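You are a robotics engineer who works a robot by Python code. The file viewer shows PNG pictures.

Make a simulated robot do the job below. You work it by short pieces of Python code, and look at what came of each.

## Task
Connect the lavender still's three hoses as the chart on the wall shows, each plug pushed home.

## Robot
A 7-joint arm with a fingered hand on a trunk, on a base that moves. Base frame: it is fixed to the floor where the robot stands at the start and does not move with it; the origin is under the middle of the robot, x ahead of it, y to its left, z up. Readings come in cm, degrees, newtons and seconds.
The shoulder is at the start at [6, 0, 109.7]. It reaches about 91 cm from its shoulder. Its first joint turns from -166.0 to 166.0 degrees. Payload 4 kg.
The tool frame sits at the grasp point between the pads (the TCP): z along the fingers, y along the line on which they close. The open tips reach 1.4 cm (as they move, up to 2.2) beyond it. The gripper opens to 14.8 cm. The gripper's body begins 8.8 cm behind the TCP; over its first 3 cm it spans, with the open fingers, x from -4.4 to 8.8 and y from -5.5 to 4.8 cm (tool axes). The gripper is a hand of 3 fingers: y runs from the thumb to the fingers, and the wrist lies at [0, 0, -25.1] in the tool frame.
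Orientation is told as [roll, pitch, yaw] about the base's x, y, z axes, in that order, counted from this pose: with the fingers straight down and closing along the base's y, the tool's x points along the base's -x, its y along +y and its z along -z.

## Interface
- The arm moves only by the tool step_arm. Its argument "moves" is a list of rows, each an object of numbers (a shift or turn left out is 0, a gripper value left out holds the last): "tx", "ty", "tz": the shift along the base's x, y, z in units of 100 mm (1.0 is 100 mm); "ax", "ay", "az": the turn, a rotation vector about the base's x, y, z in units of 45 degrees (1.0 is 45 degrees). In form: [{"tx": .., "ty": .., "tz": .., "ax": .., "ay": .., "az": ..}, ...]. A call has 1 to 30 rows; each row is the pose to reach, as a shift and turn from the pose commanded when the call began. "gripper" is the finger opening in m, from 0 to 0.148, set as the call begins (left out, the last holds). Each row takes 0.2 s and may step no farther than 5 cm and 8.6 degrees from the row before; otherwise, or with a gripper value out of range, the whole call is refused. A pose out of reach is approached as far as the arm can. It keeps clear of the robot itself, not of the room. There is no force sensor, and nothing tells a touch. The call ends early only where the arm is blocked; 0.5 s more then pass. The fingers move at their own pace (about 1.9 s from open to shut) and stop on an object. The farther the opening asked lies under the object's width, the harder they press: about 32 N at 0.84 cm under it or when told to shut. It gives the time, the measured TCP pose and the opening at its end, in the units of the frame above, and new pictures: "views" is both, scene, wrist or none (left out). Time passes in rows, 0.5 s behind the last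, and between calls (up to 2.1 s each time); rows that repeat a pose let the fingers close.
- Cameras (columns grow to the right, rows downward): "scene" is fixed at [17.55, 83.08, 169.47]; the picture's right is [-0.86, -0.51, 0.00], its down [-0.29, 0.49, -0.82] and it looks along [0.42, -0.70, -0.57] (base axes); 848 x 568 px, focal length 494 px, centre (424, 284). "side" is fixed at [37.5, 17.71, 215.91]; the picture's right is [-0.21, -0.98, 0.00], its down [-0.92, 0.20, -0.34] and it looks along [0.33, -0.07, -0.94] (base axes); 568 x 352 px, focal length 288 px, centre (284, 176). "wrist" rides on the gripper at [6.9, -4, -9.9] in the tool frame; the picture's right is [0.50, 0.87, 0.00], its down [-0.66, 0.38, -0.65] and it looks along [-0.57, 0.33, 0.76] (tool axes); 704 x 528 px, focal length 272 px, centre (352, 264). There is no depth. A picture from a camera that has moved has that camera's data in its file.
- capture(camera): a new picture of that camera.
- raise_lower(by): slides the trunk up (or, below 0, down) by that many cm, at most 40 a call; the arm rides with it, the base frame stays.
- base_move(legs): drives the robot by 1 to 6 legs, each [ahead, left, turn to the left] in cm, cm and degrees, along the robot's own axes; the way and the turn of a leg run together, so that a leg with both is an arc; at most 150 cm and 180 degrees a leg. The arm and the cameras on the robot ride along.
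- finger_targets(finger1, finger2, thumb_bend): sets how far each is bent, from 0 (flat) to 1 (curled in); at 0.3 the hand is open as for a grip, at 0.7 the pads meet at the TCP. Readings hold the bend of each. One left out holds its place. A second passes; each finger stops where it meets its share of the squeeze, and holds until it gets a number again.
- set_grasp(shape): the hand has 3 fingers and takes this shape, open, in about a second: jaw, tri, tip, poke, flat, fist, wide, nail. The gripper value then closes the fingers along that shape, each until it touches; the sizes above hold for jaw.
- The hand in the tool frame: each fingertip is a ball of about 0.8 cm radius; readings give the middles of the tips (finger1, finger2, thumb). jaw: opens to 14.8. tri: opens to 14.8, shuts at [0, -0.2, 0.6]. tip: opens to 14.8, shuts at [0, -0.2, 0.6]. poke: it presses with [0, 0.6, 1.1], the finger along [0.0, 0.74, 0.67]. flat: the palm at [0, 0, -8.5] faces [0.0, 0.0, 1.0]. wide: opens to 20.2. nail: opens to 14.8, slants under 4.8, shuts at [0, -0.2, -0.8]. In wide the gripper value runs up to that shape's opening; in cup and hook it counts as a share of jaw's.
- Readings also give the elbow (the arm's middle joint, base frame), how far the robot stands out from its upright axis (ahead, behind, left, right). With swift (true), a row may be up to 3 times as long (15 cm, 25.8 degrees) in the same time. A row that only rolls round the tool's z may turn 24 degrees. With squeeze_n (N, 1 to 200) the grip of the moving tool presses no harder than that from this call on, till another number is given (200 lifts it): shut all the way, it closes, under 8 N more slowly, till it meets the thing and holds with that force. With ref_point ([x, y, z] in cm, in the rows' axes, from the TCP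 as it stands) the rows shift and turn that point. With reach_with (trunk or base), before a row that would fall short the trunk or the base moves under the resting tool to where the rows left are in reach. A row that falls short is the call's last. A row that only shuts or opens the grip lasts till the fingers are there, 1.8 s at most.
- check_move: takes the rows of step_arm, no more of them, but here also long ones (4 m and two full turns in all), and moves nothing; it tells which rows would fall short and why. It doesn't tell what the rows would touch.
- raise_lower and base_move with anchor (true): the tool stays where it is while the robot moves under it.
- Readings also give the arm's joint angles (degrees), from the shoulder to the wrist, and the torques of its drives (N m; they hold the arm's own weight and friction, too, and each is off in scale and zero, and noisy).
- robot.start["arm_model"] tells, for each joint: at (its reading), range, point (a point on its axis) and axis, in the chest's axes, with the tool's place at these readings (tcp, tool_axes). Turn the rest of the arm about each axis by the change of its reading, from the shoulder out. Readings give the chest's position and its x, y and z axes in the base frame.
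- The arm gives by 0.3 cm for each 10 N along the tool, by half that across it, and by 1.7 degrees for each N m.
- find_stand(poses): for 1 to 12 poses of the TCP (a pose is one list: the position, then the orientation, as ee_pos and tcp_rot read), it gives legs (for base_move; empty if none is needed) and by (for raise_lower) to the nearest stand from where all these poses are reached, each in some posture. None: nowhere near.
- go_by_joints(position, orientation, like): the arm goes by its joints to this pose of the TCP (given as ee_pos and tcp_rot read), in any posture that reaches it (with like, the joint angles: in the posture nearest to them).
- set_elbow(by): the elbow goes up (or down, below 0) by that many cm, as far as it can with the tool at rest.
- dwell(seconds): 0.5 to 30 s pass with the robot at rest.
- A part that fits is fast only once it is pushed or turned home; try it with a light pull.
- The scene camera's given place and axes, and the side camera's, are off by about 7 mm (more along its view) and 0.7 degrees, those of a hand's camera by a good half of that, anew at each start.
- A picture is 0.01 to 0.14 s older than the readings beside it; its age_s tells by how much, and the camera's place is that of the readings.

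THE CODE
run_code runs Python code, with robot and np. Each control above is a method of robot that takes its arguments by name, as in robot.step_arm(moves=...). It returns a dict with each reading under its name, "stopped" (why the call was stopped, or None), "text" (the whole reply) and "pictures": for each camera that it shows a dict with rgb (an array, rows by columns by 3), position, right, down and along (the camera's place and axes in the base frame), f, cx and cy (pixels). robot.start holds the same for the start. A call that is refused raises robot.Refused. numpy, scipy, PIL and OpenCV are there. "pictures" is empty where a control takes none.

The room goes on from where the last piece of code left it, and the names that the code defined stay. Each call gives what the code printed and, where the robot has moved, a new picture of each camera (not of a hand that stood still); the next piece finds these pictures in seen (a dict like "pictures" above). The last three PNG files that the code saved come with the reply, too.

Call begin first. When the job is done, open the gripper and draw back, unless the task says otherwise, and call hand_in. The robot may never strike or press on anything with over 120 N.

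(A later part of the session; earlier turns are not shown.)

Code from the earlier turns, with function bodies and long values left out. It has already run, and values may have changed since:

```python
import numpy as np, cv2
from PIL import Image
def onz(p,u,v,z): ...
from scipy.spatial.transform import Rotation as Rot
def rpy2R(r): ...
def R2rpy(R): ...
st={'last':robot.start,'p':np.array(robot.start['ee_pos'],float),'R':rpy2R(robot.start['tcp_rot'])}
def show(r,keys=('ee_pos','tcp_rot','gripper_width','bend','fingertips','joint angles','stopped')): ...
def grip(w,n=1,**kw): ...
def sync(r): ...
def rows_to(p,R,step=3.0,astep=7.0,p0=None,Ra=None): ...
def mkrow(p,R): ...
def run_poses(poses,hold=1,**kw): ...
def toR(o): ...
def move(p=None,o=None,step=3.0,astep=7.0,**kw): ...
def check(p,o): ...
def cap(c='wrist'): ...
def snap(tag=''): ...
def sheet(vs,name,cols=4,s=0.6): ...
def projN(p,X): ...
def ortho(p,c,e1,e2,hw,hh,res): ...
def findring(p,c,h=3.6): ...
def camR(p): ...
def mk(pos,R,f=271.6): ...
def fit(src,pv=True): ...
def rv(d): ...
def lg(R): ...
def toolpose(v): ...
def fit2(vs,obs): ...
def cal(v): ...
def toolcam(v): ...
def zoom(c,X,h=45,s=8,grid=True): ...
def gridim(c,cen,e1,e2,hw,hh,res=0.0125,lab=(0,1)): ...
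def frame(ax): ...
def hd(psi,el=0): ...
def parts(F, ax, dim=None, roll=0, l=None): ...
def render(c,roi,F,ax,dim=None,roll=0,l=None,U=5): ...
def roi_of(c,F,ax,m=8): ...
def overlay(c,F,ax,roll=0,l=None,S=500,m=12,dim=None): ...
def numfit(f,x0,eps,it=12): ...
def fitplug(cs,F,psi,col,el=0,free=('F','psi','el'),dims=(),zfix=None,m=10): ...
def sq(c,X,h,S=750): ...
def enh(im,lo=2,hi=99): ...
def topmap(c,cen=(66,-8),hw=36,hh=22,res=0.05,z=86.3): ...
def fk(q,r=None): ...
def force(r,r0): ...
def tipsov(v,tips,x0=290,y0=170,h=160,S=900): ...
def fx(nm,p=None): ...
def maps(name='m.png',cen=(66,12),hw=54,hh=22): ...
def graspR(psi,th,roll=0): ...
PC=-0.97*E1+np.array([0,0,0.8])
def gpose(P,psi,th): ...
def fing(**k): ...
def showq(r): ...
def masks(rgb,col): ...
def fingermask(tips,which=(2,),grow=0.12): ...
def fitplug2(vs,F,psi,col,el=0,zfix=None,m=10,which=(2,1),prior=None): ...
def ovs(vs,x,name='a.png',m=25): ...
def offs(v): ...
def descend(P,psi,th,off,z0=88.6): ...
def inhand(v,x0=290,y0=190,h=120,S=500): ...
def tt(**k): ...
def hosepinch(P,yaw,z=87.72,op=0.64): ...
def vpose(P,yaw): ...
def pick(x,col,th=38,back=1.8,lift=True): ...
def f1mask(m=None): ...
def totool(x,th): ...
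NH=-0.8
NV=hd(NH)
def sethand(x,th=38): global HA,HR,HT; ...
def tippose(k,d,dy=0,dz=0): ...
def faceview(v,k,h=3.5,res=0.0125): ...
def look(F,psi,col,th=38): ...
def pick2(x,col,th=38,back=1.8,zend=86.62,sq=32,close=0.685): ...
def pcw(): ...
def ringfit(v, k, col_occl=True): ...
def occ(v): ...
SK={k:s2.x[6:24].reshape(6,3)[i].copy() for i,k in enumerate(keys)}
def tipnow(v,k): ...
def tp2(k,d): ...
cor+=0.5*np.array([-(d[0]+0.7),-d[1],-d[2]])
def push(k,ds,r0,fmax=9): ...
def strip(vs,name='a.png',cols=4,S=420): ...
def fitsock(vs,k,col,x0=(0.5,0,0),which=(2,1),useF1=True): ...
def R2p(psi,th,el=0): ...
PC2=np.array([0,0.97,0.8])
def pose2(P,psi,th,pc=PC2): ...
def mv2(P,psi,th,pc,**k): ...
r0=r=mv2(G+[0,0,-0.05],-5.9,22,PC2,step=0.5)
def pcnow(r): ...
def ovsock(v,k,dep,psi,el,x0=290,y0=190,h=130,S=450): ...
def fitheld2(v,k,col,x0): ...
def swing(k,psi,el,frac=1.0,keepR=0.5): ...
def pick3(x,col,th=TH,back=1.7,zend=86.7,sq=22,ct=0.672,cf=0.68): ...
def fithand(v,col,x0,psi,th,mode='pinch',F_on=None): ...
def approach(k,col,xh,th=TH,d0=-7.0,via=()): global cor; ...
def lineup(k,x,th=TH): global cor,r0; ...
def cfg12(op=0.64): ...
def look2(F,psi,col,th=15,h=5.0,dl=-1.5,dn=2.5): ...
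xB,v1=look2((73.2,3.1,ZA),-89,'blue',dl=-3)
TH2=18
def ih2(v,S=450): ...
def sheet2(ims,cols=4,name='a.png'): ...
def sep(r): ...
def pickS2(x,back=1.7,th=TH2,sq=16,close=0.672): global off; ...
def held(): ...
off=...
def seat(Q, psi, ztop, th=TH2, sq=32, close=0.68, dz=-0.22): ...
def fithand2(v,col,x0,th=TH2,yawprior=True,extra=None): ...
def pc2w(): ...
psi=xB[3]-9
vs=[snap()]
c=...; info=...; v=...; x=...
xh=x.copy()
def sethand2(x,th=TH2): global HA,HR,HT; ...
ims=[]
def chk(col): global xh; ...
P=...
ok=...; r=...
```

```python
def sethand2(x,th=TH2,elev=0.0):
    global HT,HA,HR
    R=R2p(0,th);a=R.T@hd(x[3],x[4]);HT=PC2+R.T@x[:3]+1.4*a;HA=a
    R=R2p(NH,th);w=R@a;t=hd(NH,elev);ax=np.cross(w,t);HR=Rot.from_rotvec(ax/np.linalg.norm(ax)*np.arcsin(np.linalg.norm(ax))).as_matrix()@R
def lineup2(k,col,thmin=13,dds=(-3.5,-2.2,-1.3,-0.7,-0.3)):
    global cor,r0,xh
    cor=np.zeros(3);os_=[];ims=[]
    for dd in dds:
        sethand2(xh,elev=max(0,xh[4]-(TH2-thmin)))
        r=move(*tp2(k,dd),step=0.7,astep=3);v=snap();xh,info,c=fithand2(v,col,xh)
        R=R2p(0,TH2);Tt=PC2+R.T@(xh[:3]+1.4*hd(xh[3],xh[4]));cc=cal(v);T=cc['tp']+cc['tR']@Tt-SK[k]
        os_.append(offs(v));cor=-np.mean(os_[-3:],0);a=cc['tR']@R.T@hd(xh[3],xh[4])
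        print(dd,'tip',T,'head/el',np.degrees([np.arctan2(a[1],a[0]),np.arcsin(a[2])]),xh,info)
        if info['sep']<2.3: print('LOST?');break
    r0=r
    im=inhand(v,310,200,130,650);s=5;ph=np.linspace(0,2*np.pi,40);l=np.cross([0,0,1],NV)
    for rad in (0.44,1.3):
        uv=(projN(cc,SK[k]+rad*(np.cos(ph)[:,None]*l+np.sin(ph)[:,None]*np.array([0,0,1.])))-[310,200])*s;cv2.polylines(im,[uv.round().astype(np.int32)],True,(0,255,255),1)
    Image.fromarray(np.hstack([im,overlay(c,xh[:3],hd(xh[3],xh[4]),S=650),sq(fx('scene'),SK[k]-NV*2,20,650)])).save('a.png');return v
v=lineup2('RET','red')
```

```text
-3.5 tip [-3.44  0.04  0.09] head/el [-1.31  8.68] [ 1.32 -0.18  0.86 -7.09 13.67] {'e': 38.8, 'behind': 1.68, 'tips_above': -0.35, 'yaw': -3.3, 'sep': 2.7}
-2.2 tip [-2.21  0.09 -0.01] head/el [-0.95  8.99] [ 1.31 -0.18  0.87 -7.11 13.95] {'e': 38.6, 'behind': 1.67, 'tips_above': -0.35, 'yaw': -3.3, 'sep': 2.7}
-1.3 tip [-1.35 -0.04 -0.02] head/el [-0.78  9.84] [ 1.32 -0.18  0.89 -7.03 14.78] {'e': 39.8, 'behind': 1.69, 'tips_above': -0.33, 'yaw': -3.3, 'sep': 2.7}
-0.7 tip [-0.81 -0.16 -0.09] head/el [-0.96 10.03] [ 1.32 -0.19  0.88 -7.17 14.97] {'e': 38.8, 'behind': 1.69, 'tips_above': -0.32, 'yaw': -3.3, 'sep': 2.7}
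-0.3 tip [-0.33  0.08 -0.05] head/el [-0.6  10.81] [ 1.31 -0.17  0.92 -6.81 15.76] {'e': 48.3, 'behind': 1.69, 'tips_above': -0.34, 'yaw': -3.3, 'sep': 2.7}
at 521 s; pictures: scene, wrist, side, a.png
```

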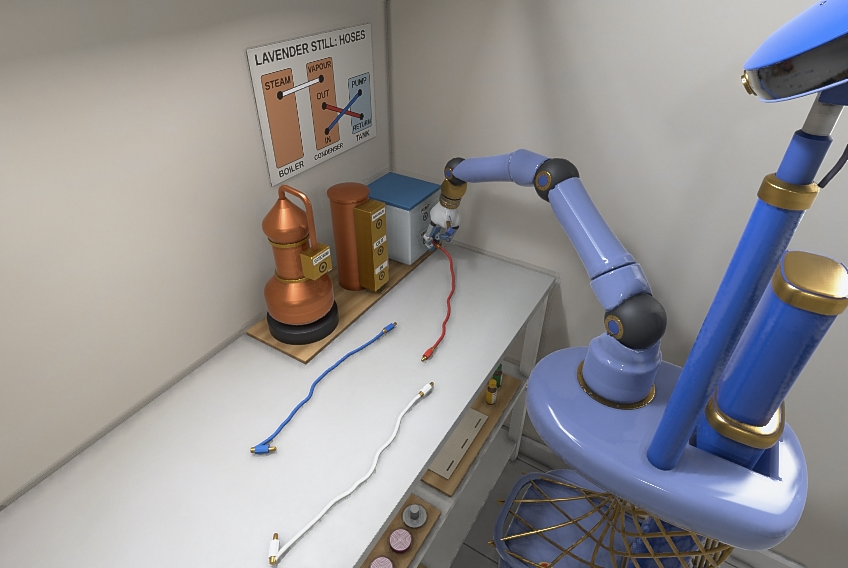

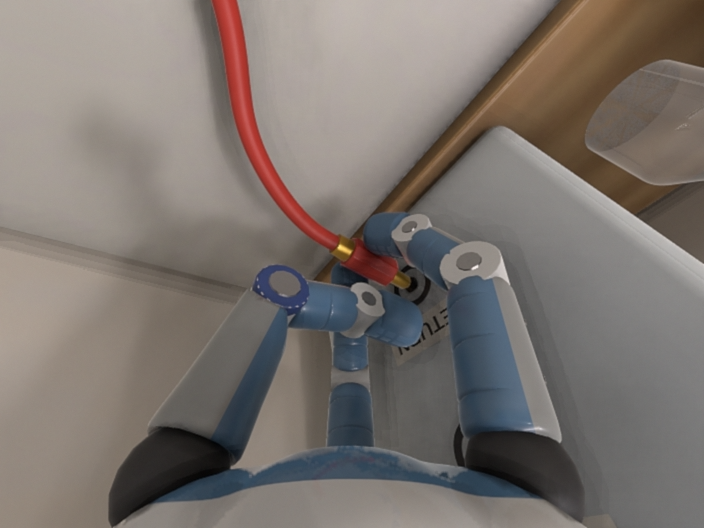

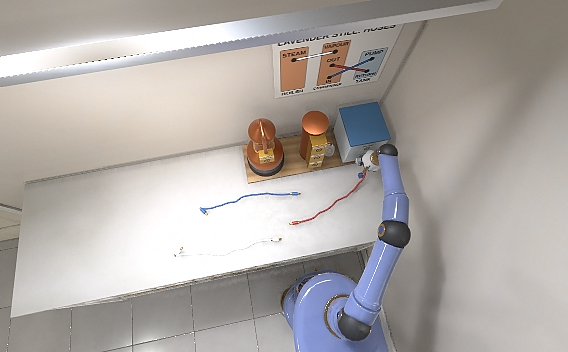

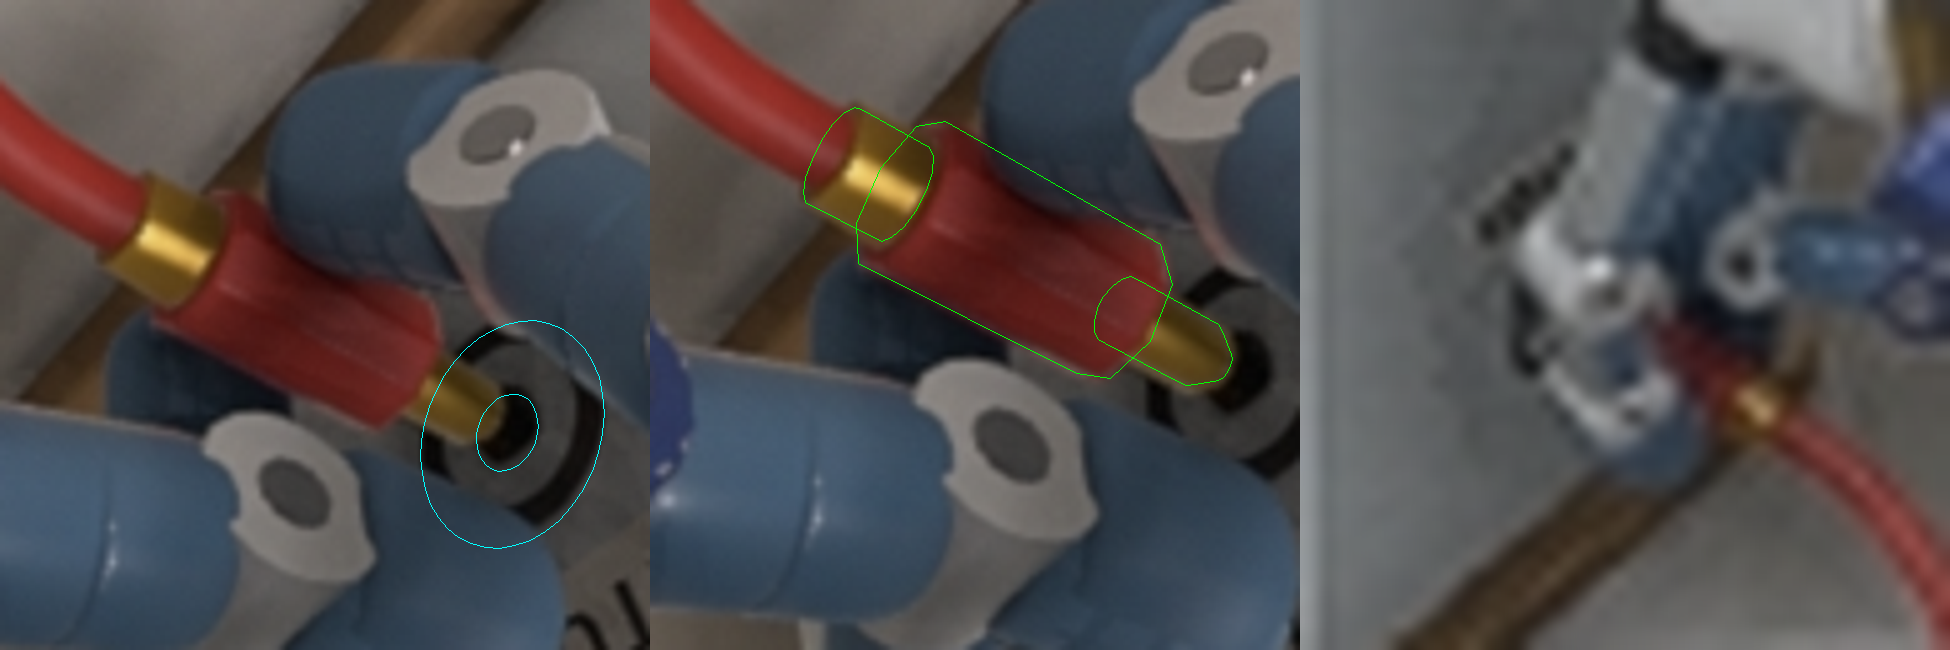

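```python
import inspect
print(PC2,PC,off,cor,HT,NH)
v=snap()
Image.fromarray(v['rgb']).resize((1408,1056),Image.LANCZOS).save('a.png')
c=fx('scene');Image.fromarray(c['rgb']).resize((1696,1136),Image.LANCZOS).save('b.png')
```

```text
[0.   0.97 0.8 ] [-0.84 -0.48  0.8 ] [ 0.16  0.05 -0.15] [0.02 0.03 0.02] [-0.36  3.89  0.44] -0.8
at 521 s; pictures: a.png, b.png
```

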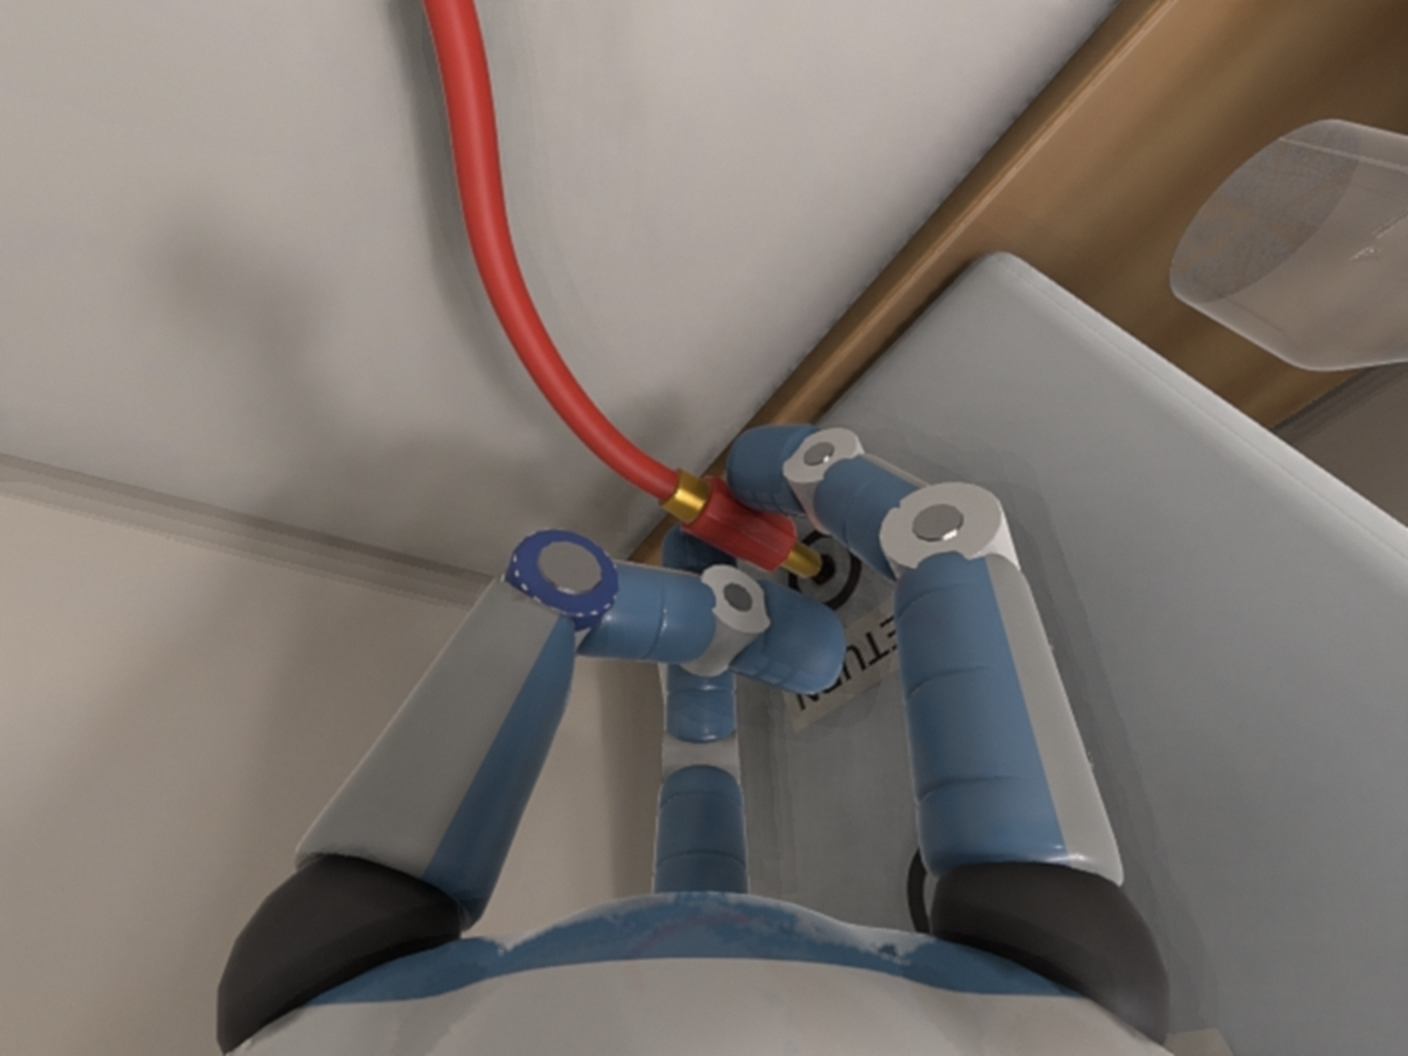

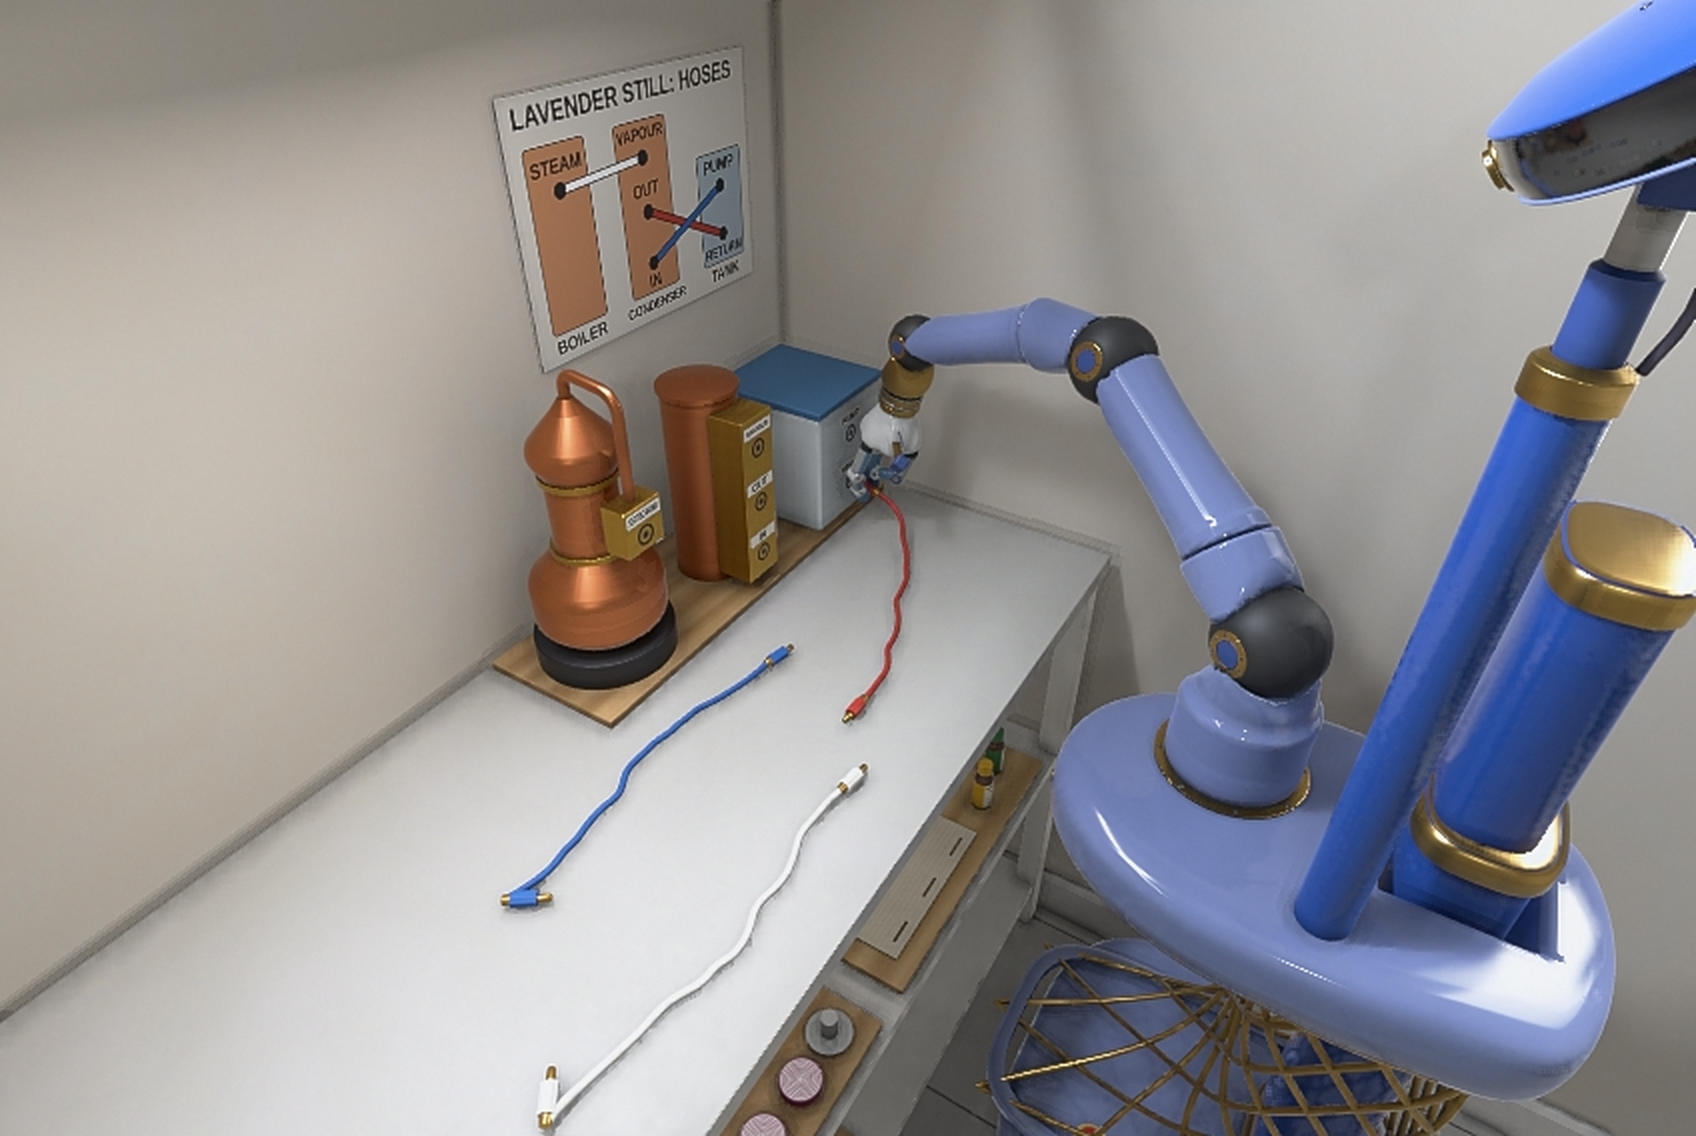

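```python
def state(k,col,pr=True):
    global xh
    v=snap();xh,info,c=fithand2(v,col,xh)
    R=R2p(0,TH2);Tt=PC2+R.T@(xh[:3]+1.4*hd(xh[3],xh[4]));cc=cal(v);T=cc['tp']+cc['tR']@Tt-SK[k];a=cc['tR']@R.T@hd(xh[3],xh[4])
    he=np.degrees([np.arctan2(a[1],a[0]),np.arcsin(a[2])])
    if pr: print('  tip',T,'head/el',he,info,'F',force(st['last'],r0))
    ims.append(ovsock2(v,k,cc['tp']+cc['tR']@Tt,a))
    return T,he,info
def ovsock2(v,k,T,a,x0=310,y0=200,h=130,S=450):
    b=inhand(v,x0,y0,h,S);cc=cal(v)
    for p in parts(T-a*1.4,a)[:3]:
        uv=(projN(cc,p)-[x0,y0])*S/h-0.5; cv2.polylines(b,[cv2.convexHull(uv.round().astype(np.int32))],True,(0,255,0),1)
    return b
ims=[]
T,he,info=state('RET','red')
for dd in (0.0,0.2,0.35):
    sethand2(xh,elev=max(0,xh[4]-(TH2-14)))
    r=move(*tp2('RET',dd),step=0.3,astep=3);print(dd,r['tcp_rot'])
    T,he,info=state('RET','red')
    if np.linalg.norm(force(r,r0))>5: break
sheet2(ims,2)
```

```text
tip [-0.33  0.08 -0.05] head/el [-0.6  10.81] {'e': 47.5, 'behind': 1.69, 'tips_above': -0.34, 'yaw': -3.3, 'sep': 2.7} F [0. 0. 0.]
0.0 [13.8, -1.2, -84.5]
  tip [0.09 0.05 0.05] head/el [-0.62 12.18] {'e': 63.1, 'behind': 1.69, 'tips_above': -0.35, 'yaw': -3.3, 'sep': 2.7} F [-0.62 -0.01  0.89]
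0.2 [13.7, -1.2, -84.5]
  tip [0.35 0.09 0.06] head/el [-0.5  12.88] {'e': 63.8, 'behind': 1.68, 'tips_above': -0.35, 'yaw': -3.3, 'sep': 2.7} F [-0.38 -0.02  0.85]
0.35 [13.7, -1.2, -84.5]
  tip [0.31 0.01 0.01] head/el [-0.13 15.8 ] {'e': 68.5, 'behind': 1.65, 'tips_above': -0.35, 'yaw': -3.3, 'sep': 2.7} F [ 0.36 -0.01  1.21]
at 523 s; pictures: scene, wrist, side, a.png
```

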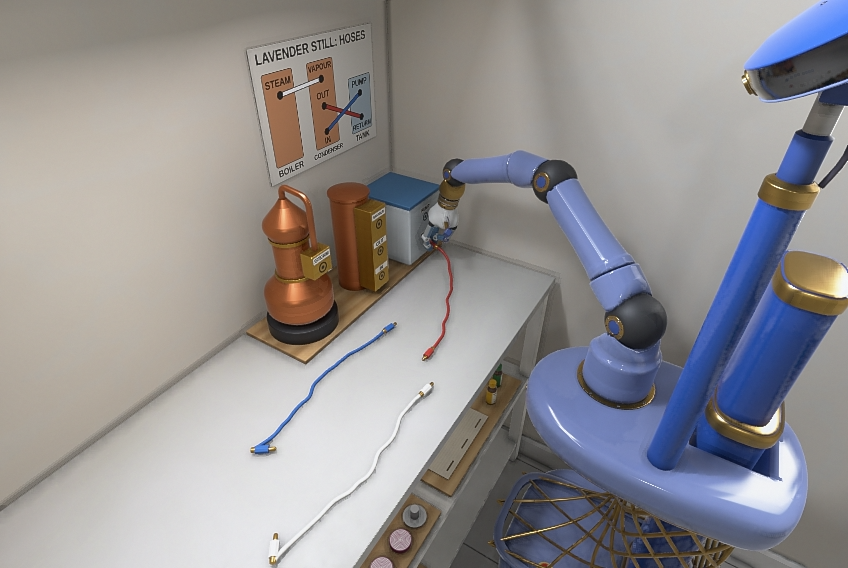

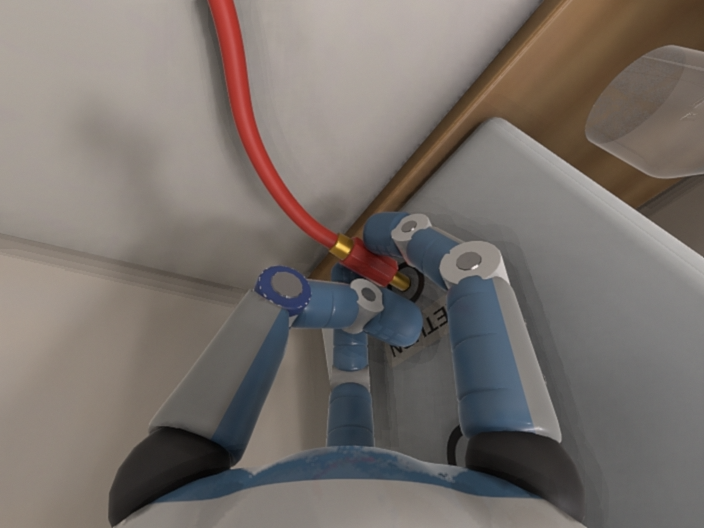

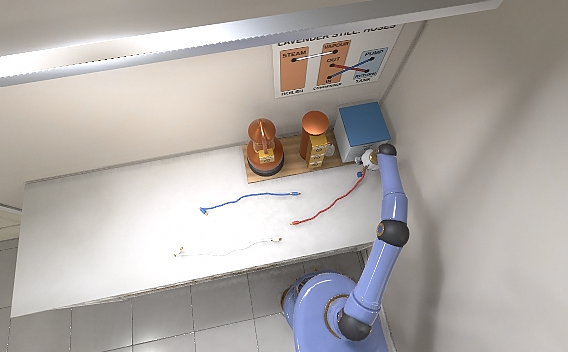

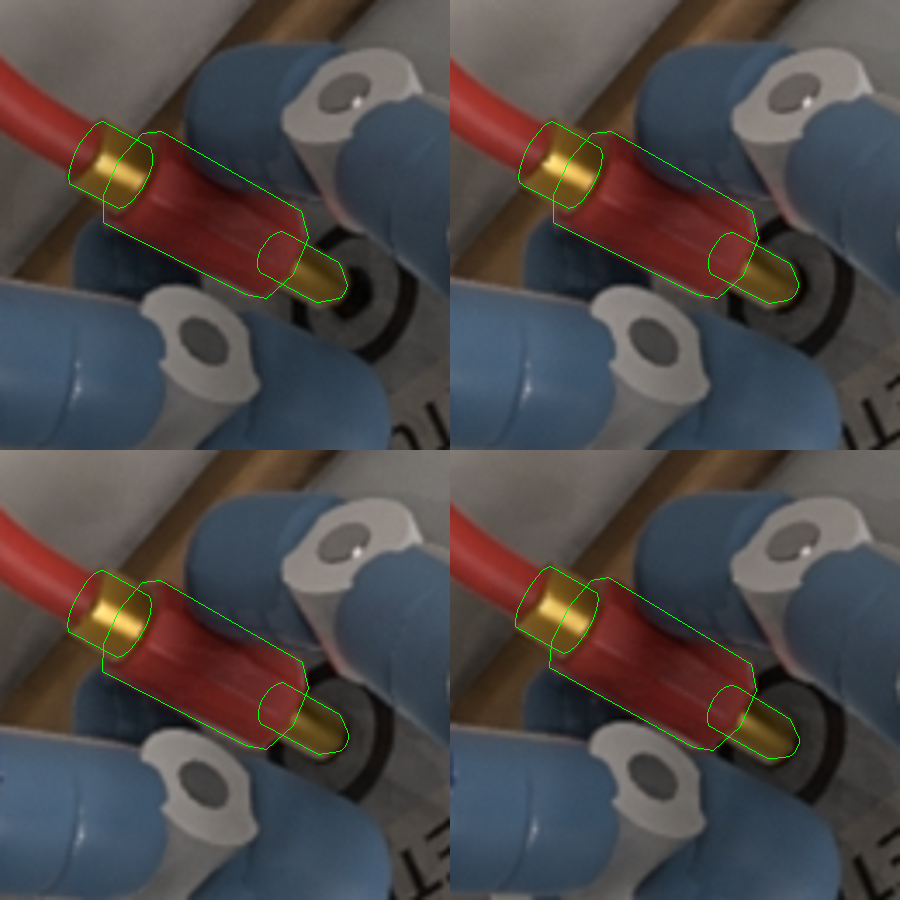

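```python
ims=[]
def relmove(dp,dth=0,dyaw=0,pc=None,step=0.3):
    pc=pcnow(st['last']) if pc is None else pc
    P=st['p']+st['R']@pc+np.array(dp,float);l=np.cross([0,0,1],NV)
    R=Rot.from_rotvec([0,0,np.radians(dyaw)]).as_matrix()@Rot.from_rotvec(-l*np.radians(dth)).as_matrix()@st['R']
    return move(P-R@pc,R,step=step,astep=3)
for i in range(3):
    r=relmove(NV*0.03+[0,0,0.25]);print(r['tcp_rot'],r['fingertips'])
    T,he,info=state('RET','red')
    if np.linalg.norm(force(r,r0))>5: break
sheet2(ims,2)
```

```text
[13.8, -1.2, -84.5] [[1.37, 0.85, 0.58], [-1.31, 0.68, 0.57], [0.11, 2.63, -3.08]]
  tip [ 0.31 -0.01 -0.05] head/el [-1.02  9.83] {'e': 61.3, 'behind': 1.63, 'tips_above': -0.29, 'yaw': -3.5, 'sep': 2.69} F [ 1.07 -0.28  0.98]
[13.8, -1.2, -84.5] [[1.37, 0.85, 0.58], [-1.31, 0.68, 0.57], [0.11, 2.63, -3.08]]
  tip [ 0.26  0.02 -0.02] head/el [-1.22  4.46] {'e': 51.2, 'behind': 1.58, 'tips_above': -0.31, 'yaw': -3.5, 'sep': 2.69} F [ 3.04 -0.78  0.  ]
[13.8, -1.2, -84.5] [[1.37, 0.85, 0.58], [-1.31, 0.68, 0.57], [0.11, 2.63, -3.08]]
  tip [0.29 0.05 0.  ] head/el [-2.29 -0.57] {'e': 50.8, 'behind': 1.5, 'tips_above': -0.28, 'yaw': -3.5, 'sep': 2.69} F [ 2.63 -0.49 -0.09]
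at 525 s; pictures: scene, wrist, side, a.png
```

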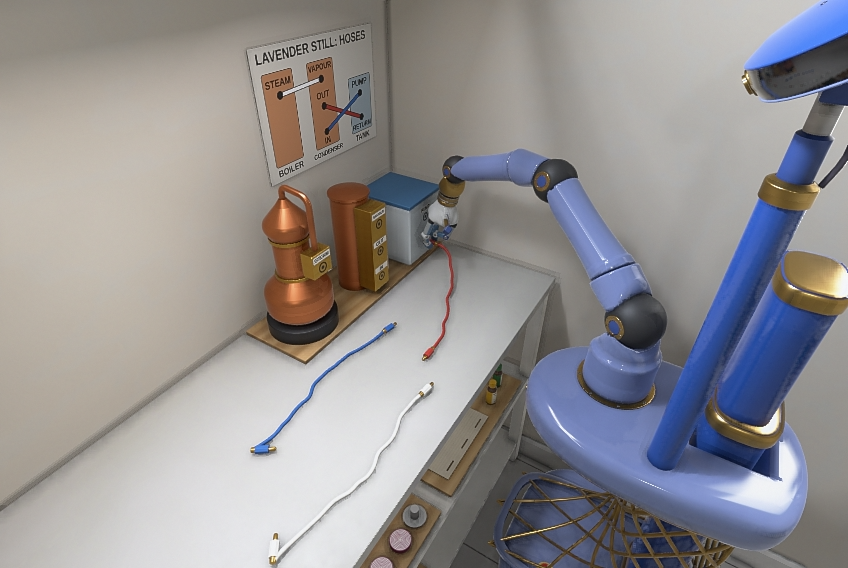

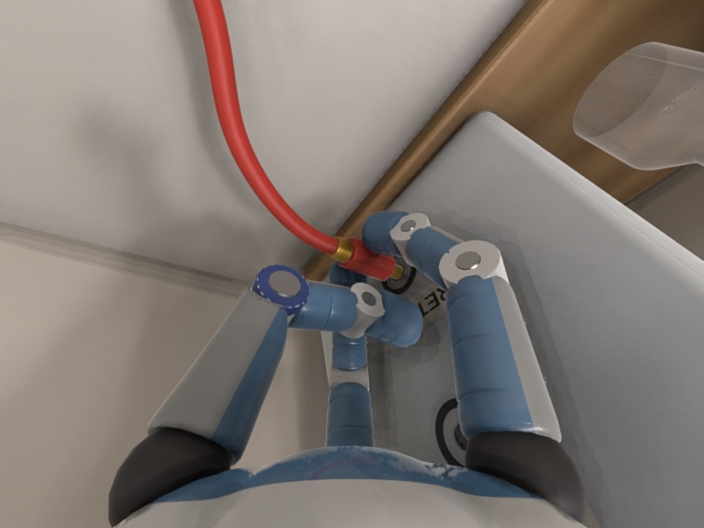

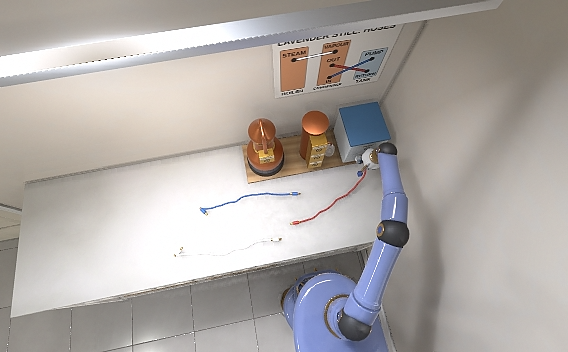

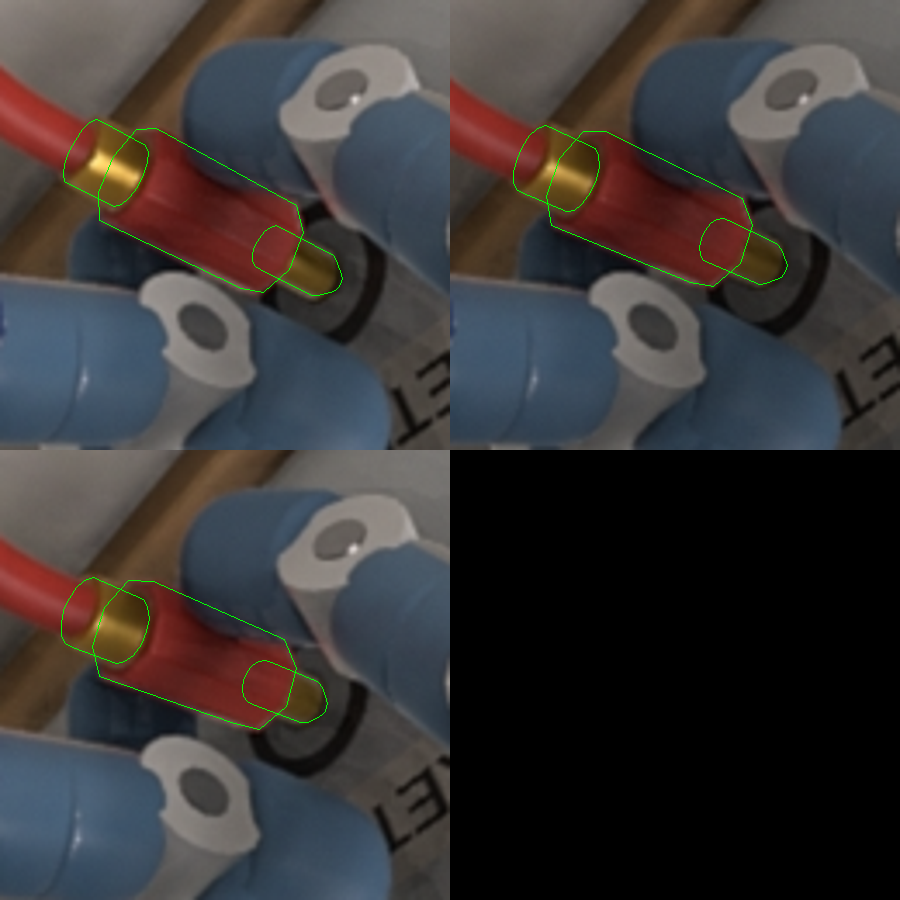

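```python
ims=[]
r=relmove([0,0,-0.02],dth=4,dyaw=1.5);print(r['tcp_rot'],r['fingertips'])
T,he,info=state('RET','red')
robot.step_arm(moves=[{'tx':0}],squeeze_n=60)
for b in (0.676,0.684,0.692):
    r=fing(finger1=b,finger2=b);print(b,r['bend'],r['fingertips'],sep(r))
    T,he,info=state('RET','red')
    if sep(r)<2.56: break
sheet2(ims,2)
```

```text
[17.8, -1.8, -83.4] [[1.37, 0.85, 0.58], [-1.31, 0.68, 0.57], [0.11, 2.63, -3.08]]
  tip [ 0.36 -0.01  0.1 ] head/el [-0.82  0.67] {'e': 41.7, 'behind': 1.49, 'tips_above': -0.26, 'yaw': -3.5, 'sep': 2.69} F [ 2.45 -0.44  0.84]
0.676 [0.66, 0.67, 0.96] [[1.44, 0.59, 0.67], [-1.23, 0.41, 0.57], [0.11, 2.63, -3.08]] 2.68
  tip [ 0.13 -0.07  0.22] head/el [-2.75  5.75] {'e': 62.7, 'behind': 1.52, 'tips_above': -0.22, 'yaw': -4.3, 'sep': 2.68} F [ 0.71 -0.12 -0.46]
0.684 [0.66, 0.66, 0.98] [[1.26, 0.68, 0.73], [-1.35, 0.82, 0.71], [0.11, 2.63, -3.08]] 2.61
  tip [0.3  0.09 0.14] head/el [3.19 4.63] {'e': 62.5, 'behind': 1.42, 'tips_above': -0.23, 'yaw': 2.8, 'sep': 2.61} F [ 2.79 -0.04 -0.67]
0.692 [0.66, 0.67, 0.97] [[1.29, 0.33, 0.82], [-1.24, 0.27, 0.79], [0.11, 2.63, -3.08]] 2.53
  tip [0.1  0.12 0.04] head/el [2.47 7.94] {'e': 52.4, 'behind': 1.61, 'tips_above': -0.15, 'yaw': -1.5, 'sep': 2.53} F [ 0.64 -0.28 -0.48]
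at 529 s; pictures: scene, wrist, side, a.png
```

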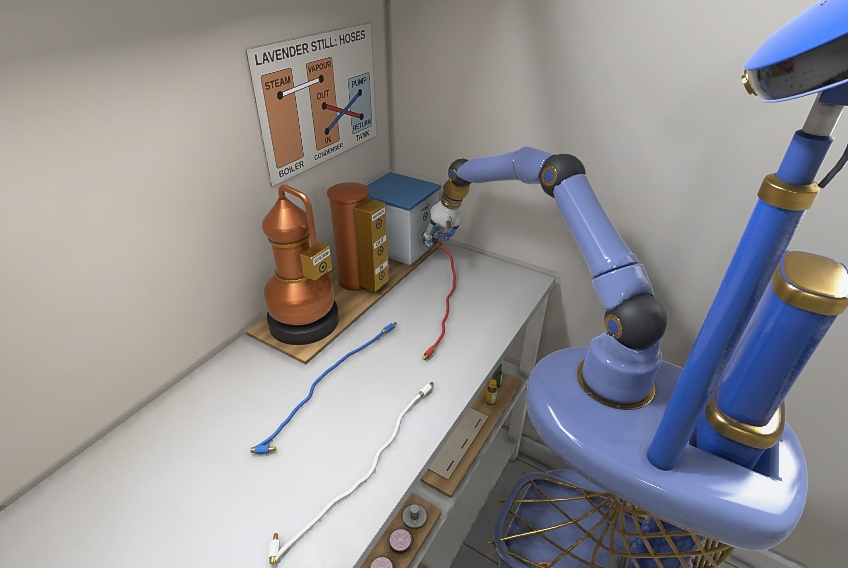

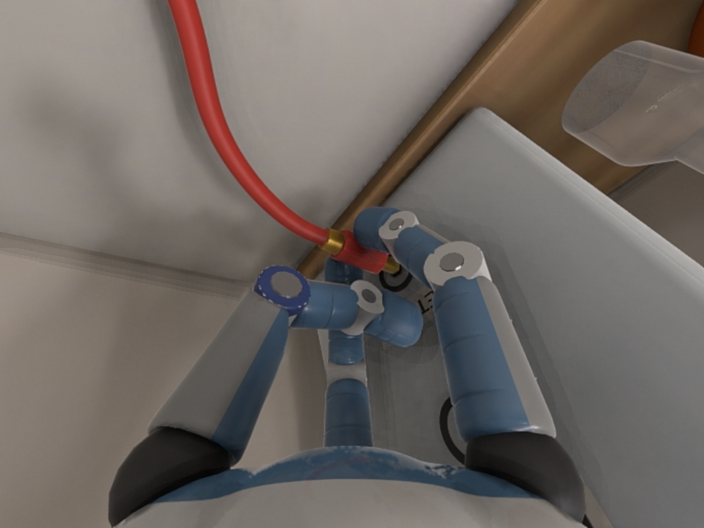

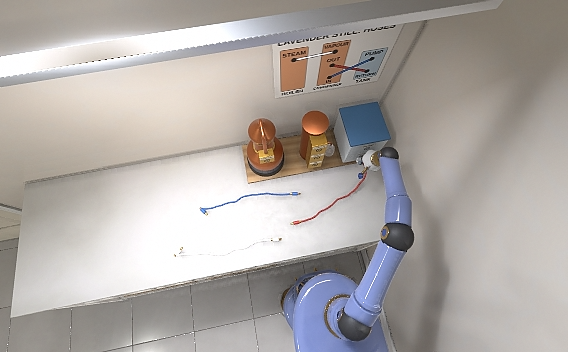

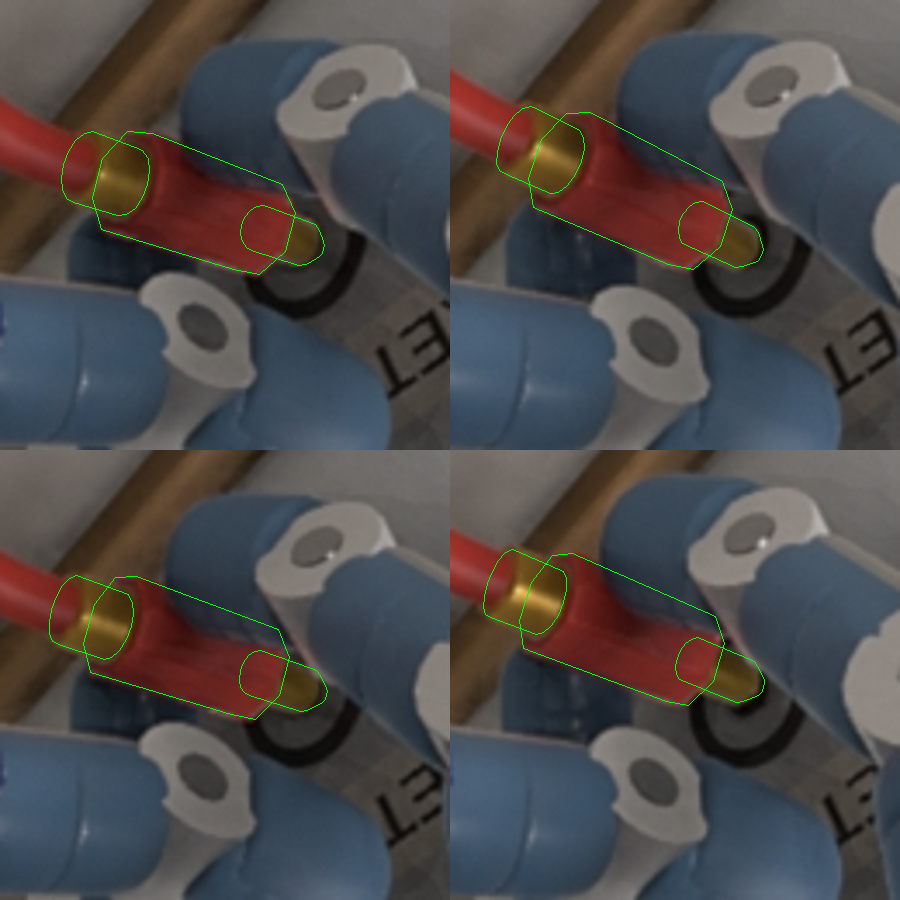

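```python
ims=[]
for dp in ((0.2,0,0.0),(0.12,0.04,0.15),(0.12,0.04,0.12)):
    r=relmove(dp);print(r['tcp_rot'],r['fingertips'])
    T,he,info=state('RET','red')
    if np.linalg.norm(force(r,r0))>8: break
sheet2(ims,2)
```

```text
[17.7, -1.7, -83.3] [[1.29, 0.33, 0.82], [-1.24, 0.27, 0.79], [0.11, 2.63, -3.08]]
  tip [ 0.27  0.01 -0.1 ] head/el [2.25 7.7 ] {'e': 52.9, 'behind': 1.61, 'tips_above': -0.16, 'yaw': -1.5, 'sep': 2.53} F [ 1.71 -0.53 -1.01]
[17.8, -1.7, -83.3] [[1.33, 0.59, 0.71], [-1.31, 0.49, 0.76], [0.11, 2.63, -3.08]]
  tip [0.38 0.11 0.03] head/el [1.97 1.28] {'e': 45.2, 'behind': 1.41, 'tips_above': -0.45, 'yaw': -1.7, 'sep': 2.64} F [ 1.77 -0.14  1.04]
[17.5, -1.7, -83.5] [[1.09, 0.71, 0.65], [-1.29, 0.69, 0.69], [0.11, 2.63, -3.08]]
  tip [ 0.51  0.08 -0.  ] head/el [2.45 1.51] {'e': 47.3, 'behind': 1.39, 'tips_above': -0.22, 'yaw': -0.2, 'sep': 2.38} F [5.63 1.04 1.13]
at 532 s; pictures: scene, wrist, side, a.png
```

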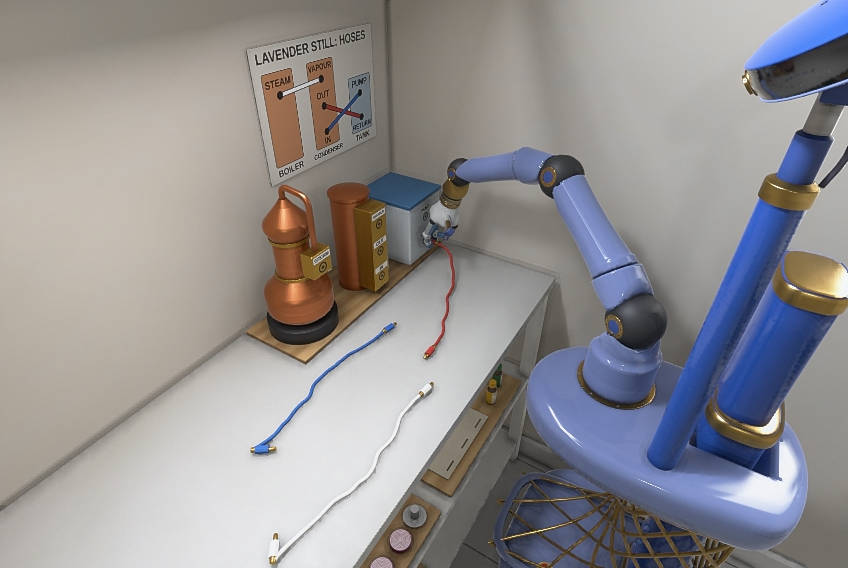

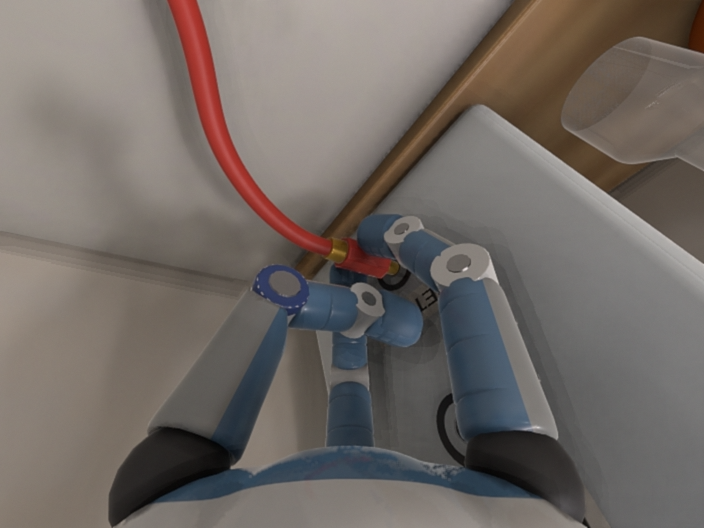

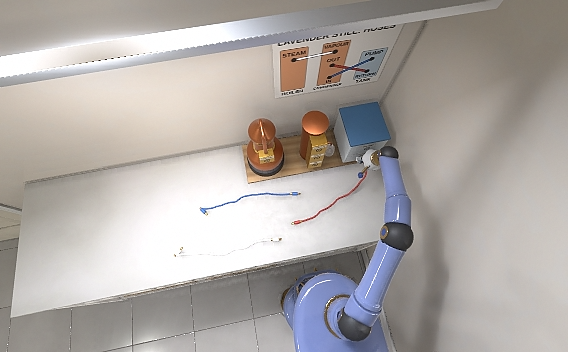

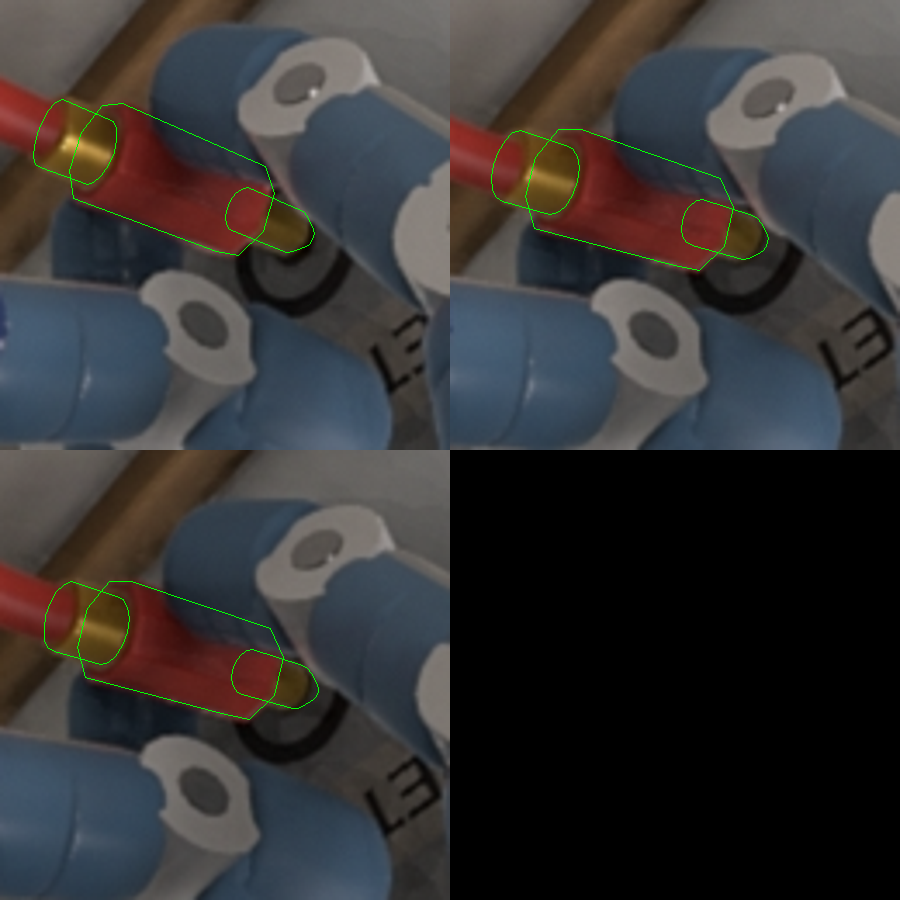

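```python
ims=[]
for i in range(4):
    dy=np.clip(np.radians(he[0]-NH)*2.5*0.6,-0.08,0.08);dz=np.clip(np.radians(he[1])*2.5*0.6,-0.08,0.08)
    r=relmove(NV*0.15+[0,dy,dz]);print(r['fingertips'])
    T,he,info=state('RET','red')
    if np.linalg.norm(force(r,r0))>25 or info['behind']<1.0: break
sheet2(ims,2)
```

```text
[[1.08, 0.64, 0.76], [-1.42, 0.71, 0.68], [0.11, 2.63, -3.08]]
  tip [0.83 0.02 0.02] head/el [2.23 1.08] {'e': 69.7, 'behind': 1.5, 'tips_above': -0.2, 'yaw': 1.0, 'sep': 2.5} F [6.45 0.95 0.11]
[[1.08, 0.64, 0.76], [-1.42, 0.71, 0.68], [0.11, 2.63, -3.08]]
  tip [ 0.9   0.07 -0.01] head/el [2.09 0.9 ] {'e': 74.1, 'behind': 1.49, 'tips_above': -0.18, 'yaw': 1.0, 'sep': 2.5} F [8.37 1.06 0.39]
[[1.11, 0.71, 0.65], [-1.45, 0.6, 0.73], [0.11, 2.63, -3.08]]
  tip [ 0.98  0.03 -0.04] head/el [ 0.38 -0.84] {'e': 85.4, 'behind': 1.47, 'tips_above': -0.14, 'yaw': -1.8, 'sep': 2.56} F [8.44 1.2  1.59]
[[1.21, 0.57, 0.57], [-1.39, 0.47, 0.73], [0.11, 2.63, -3.08]]
  tip [0.92 0.04 0.03] head/el [ 0.9  -0.33] {'e': 106.0, 'behind': 1.48, 'tips_above': -0.19, 'yaw': -1.0, 'sep': 2.61} F [9.88 0.65 1.39]
at 534 s; pictures: scene, wrist, side, a.png
```

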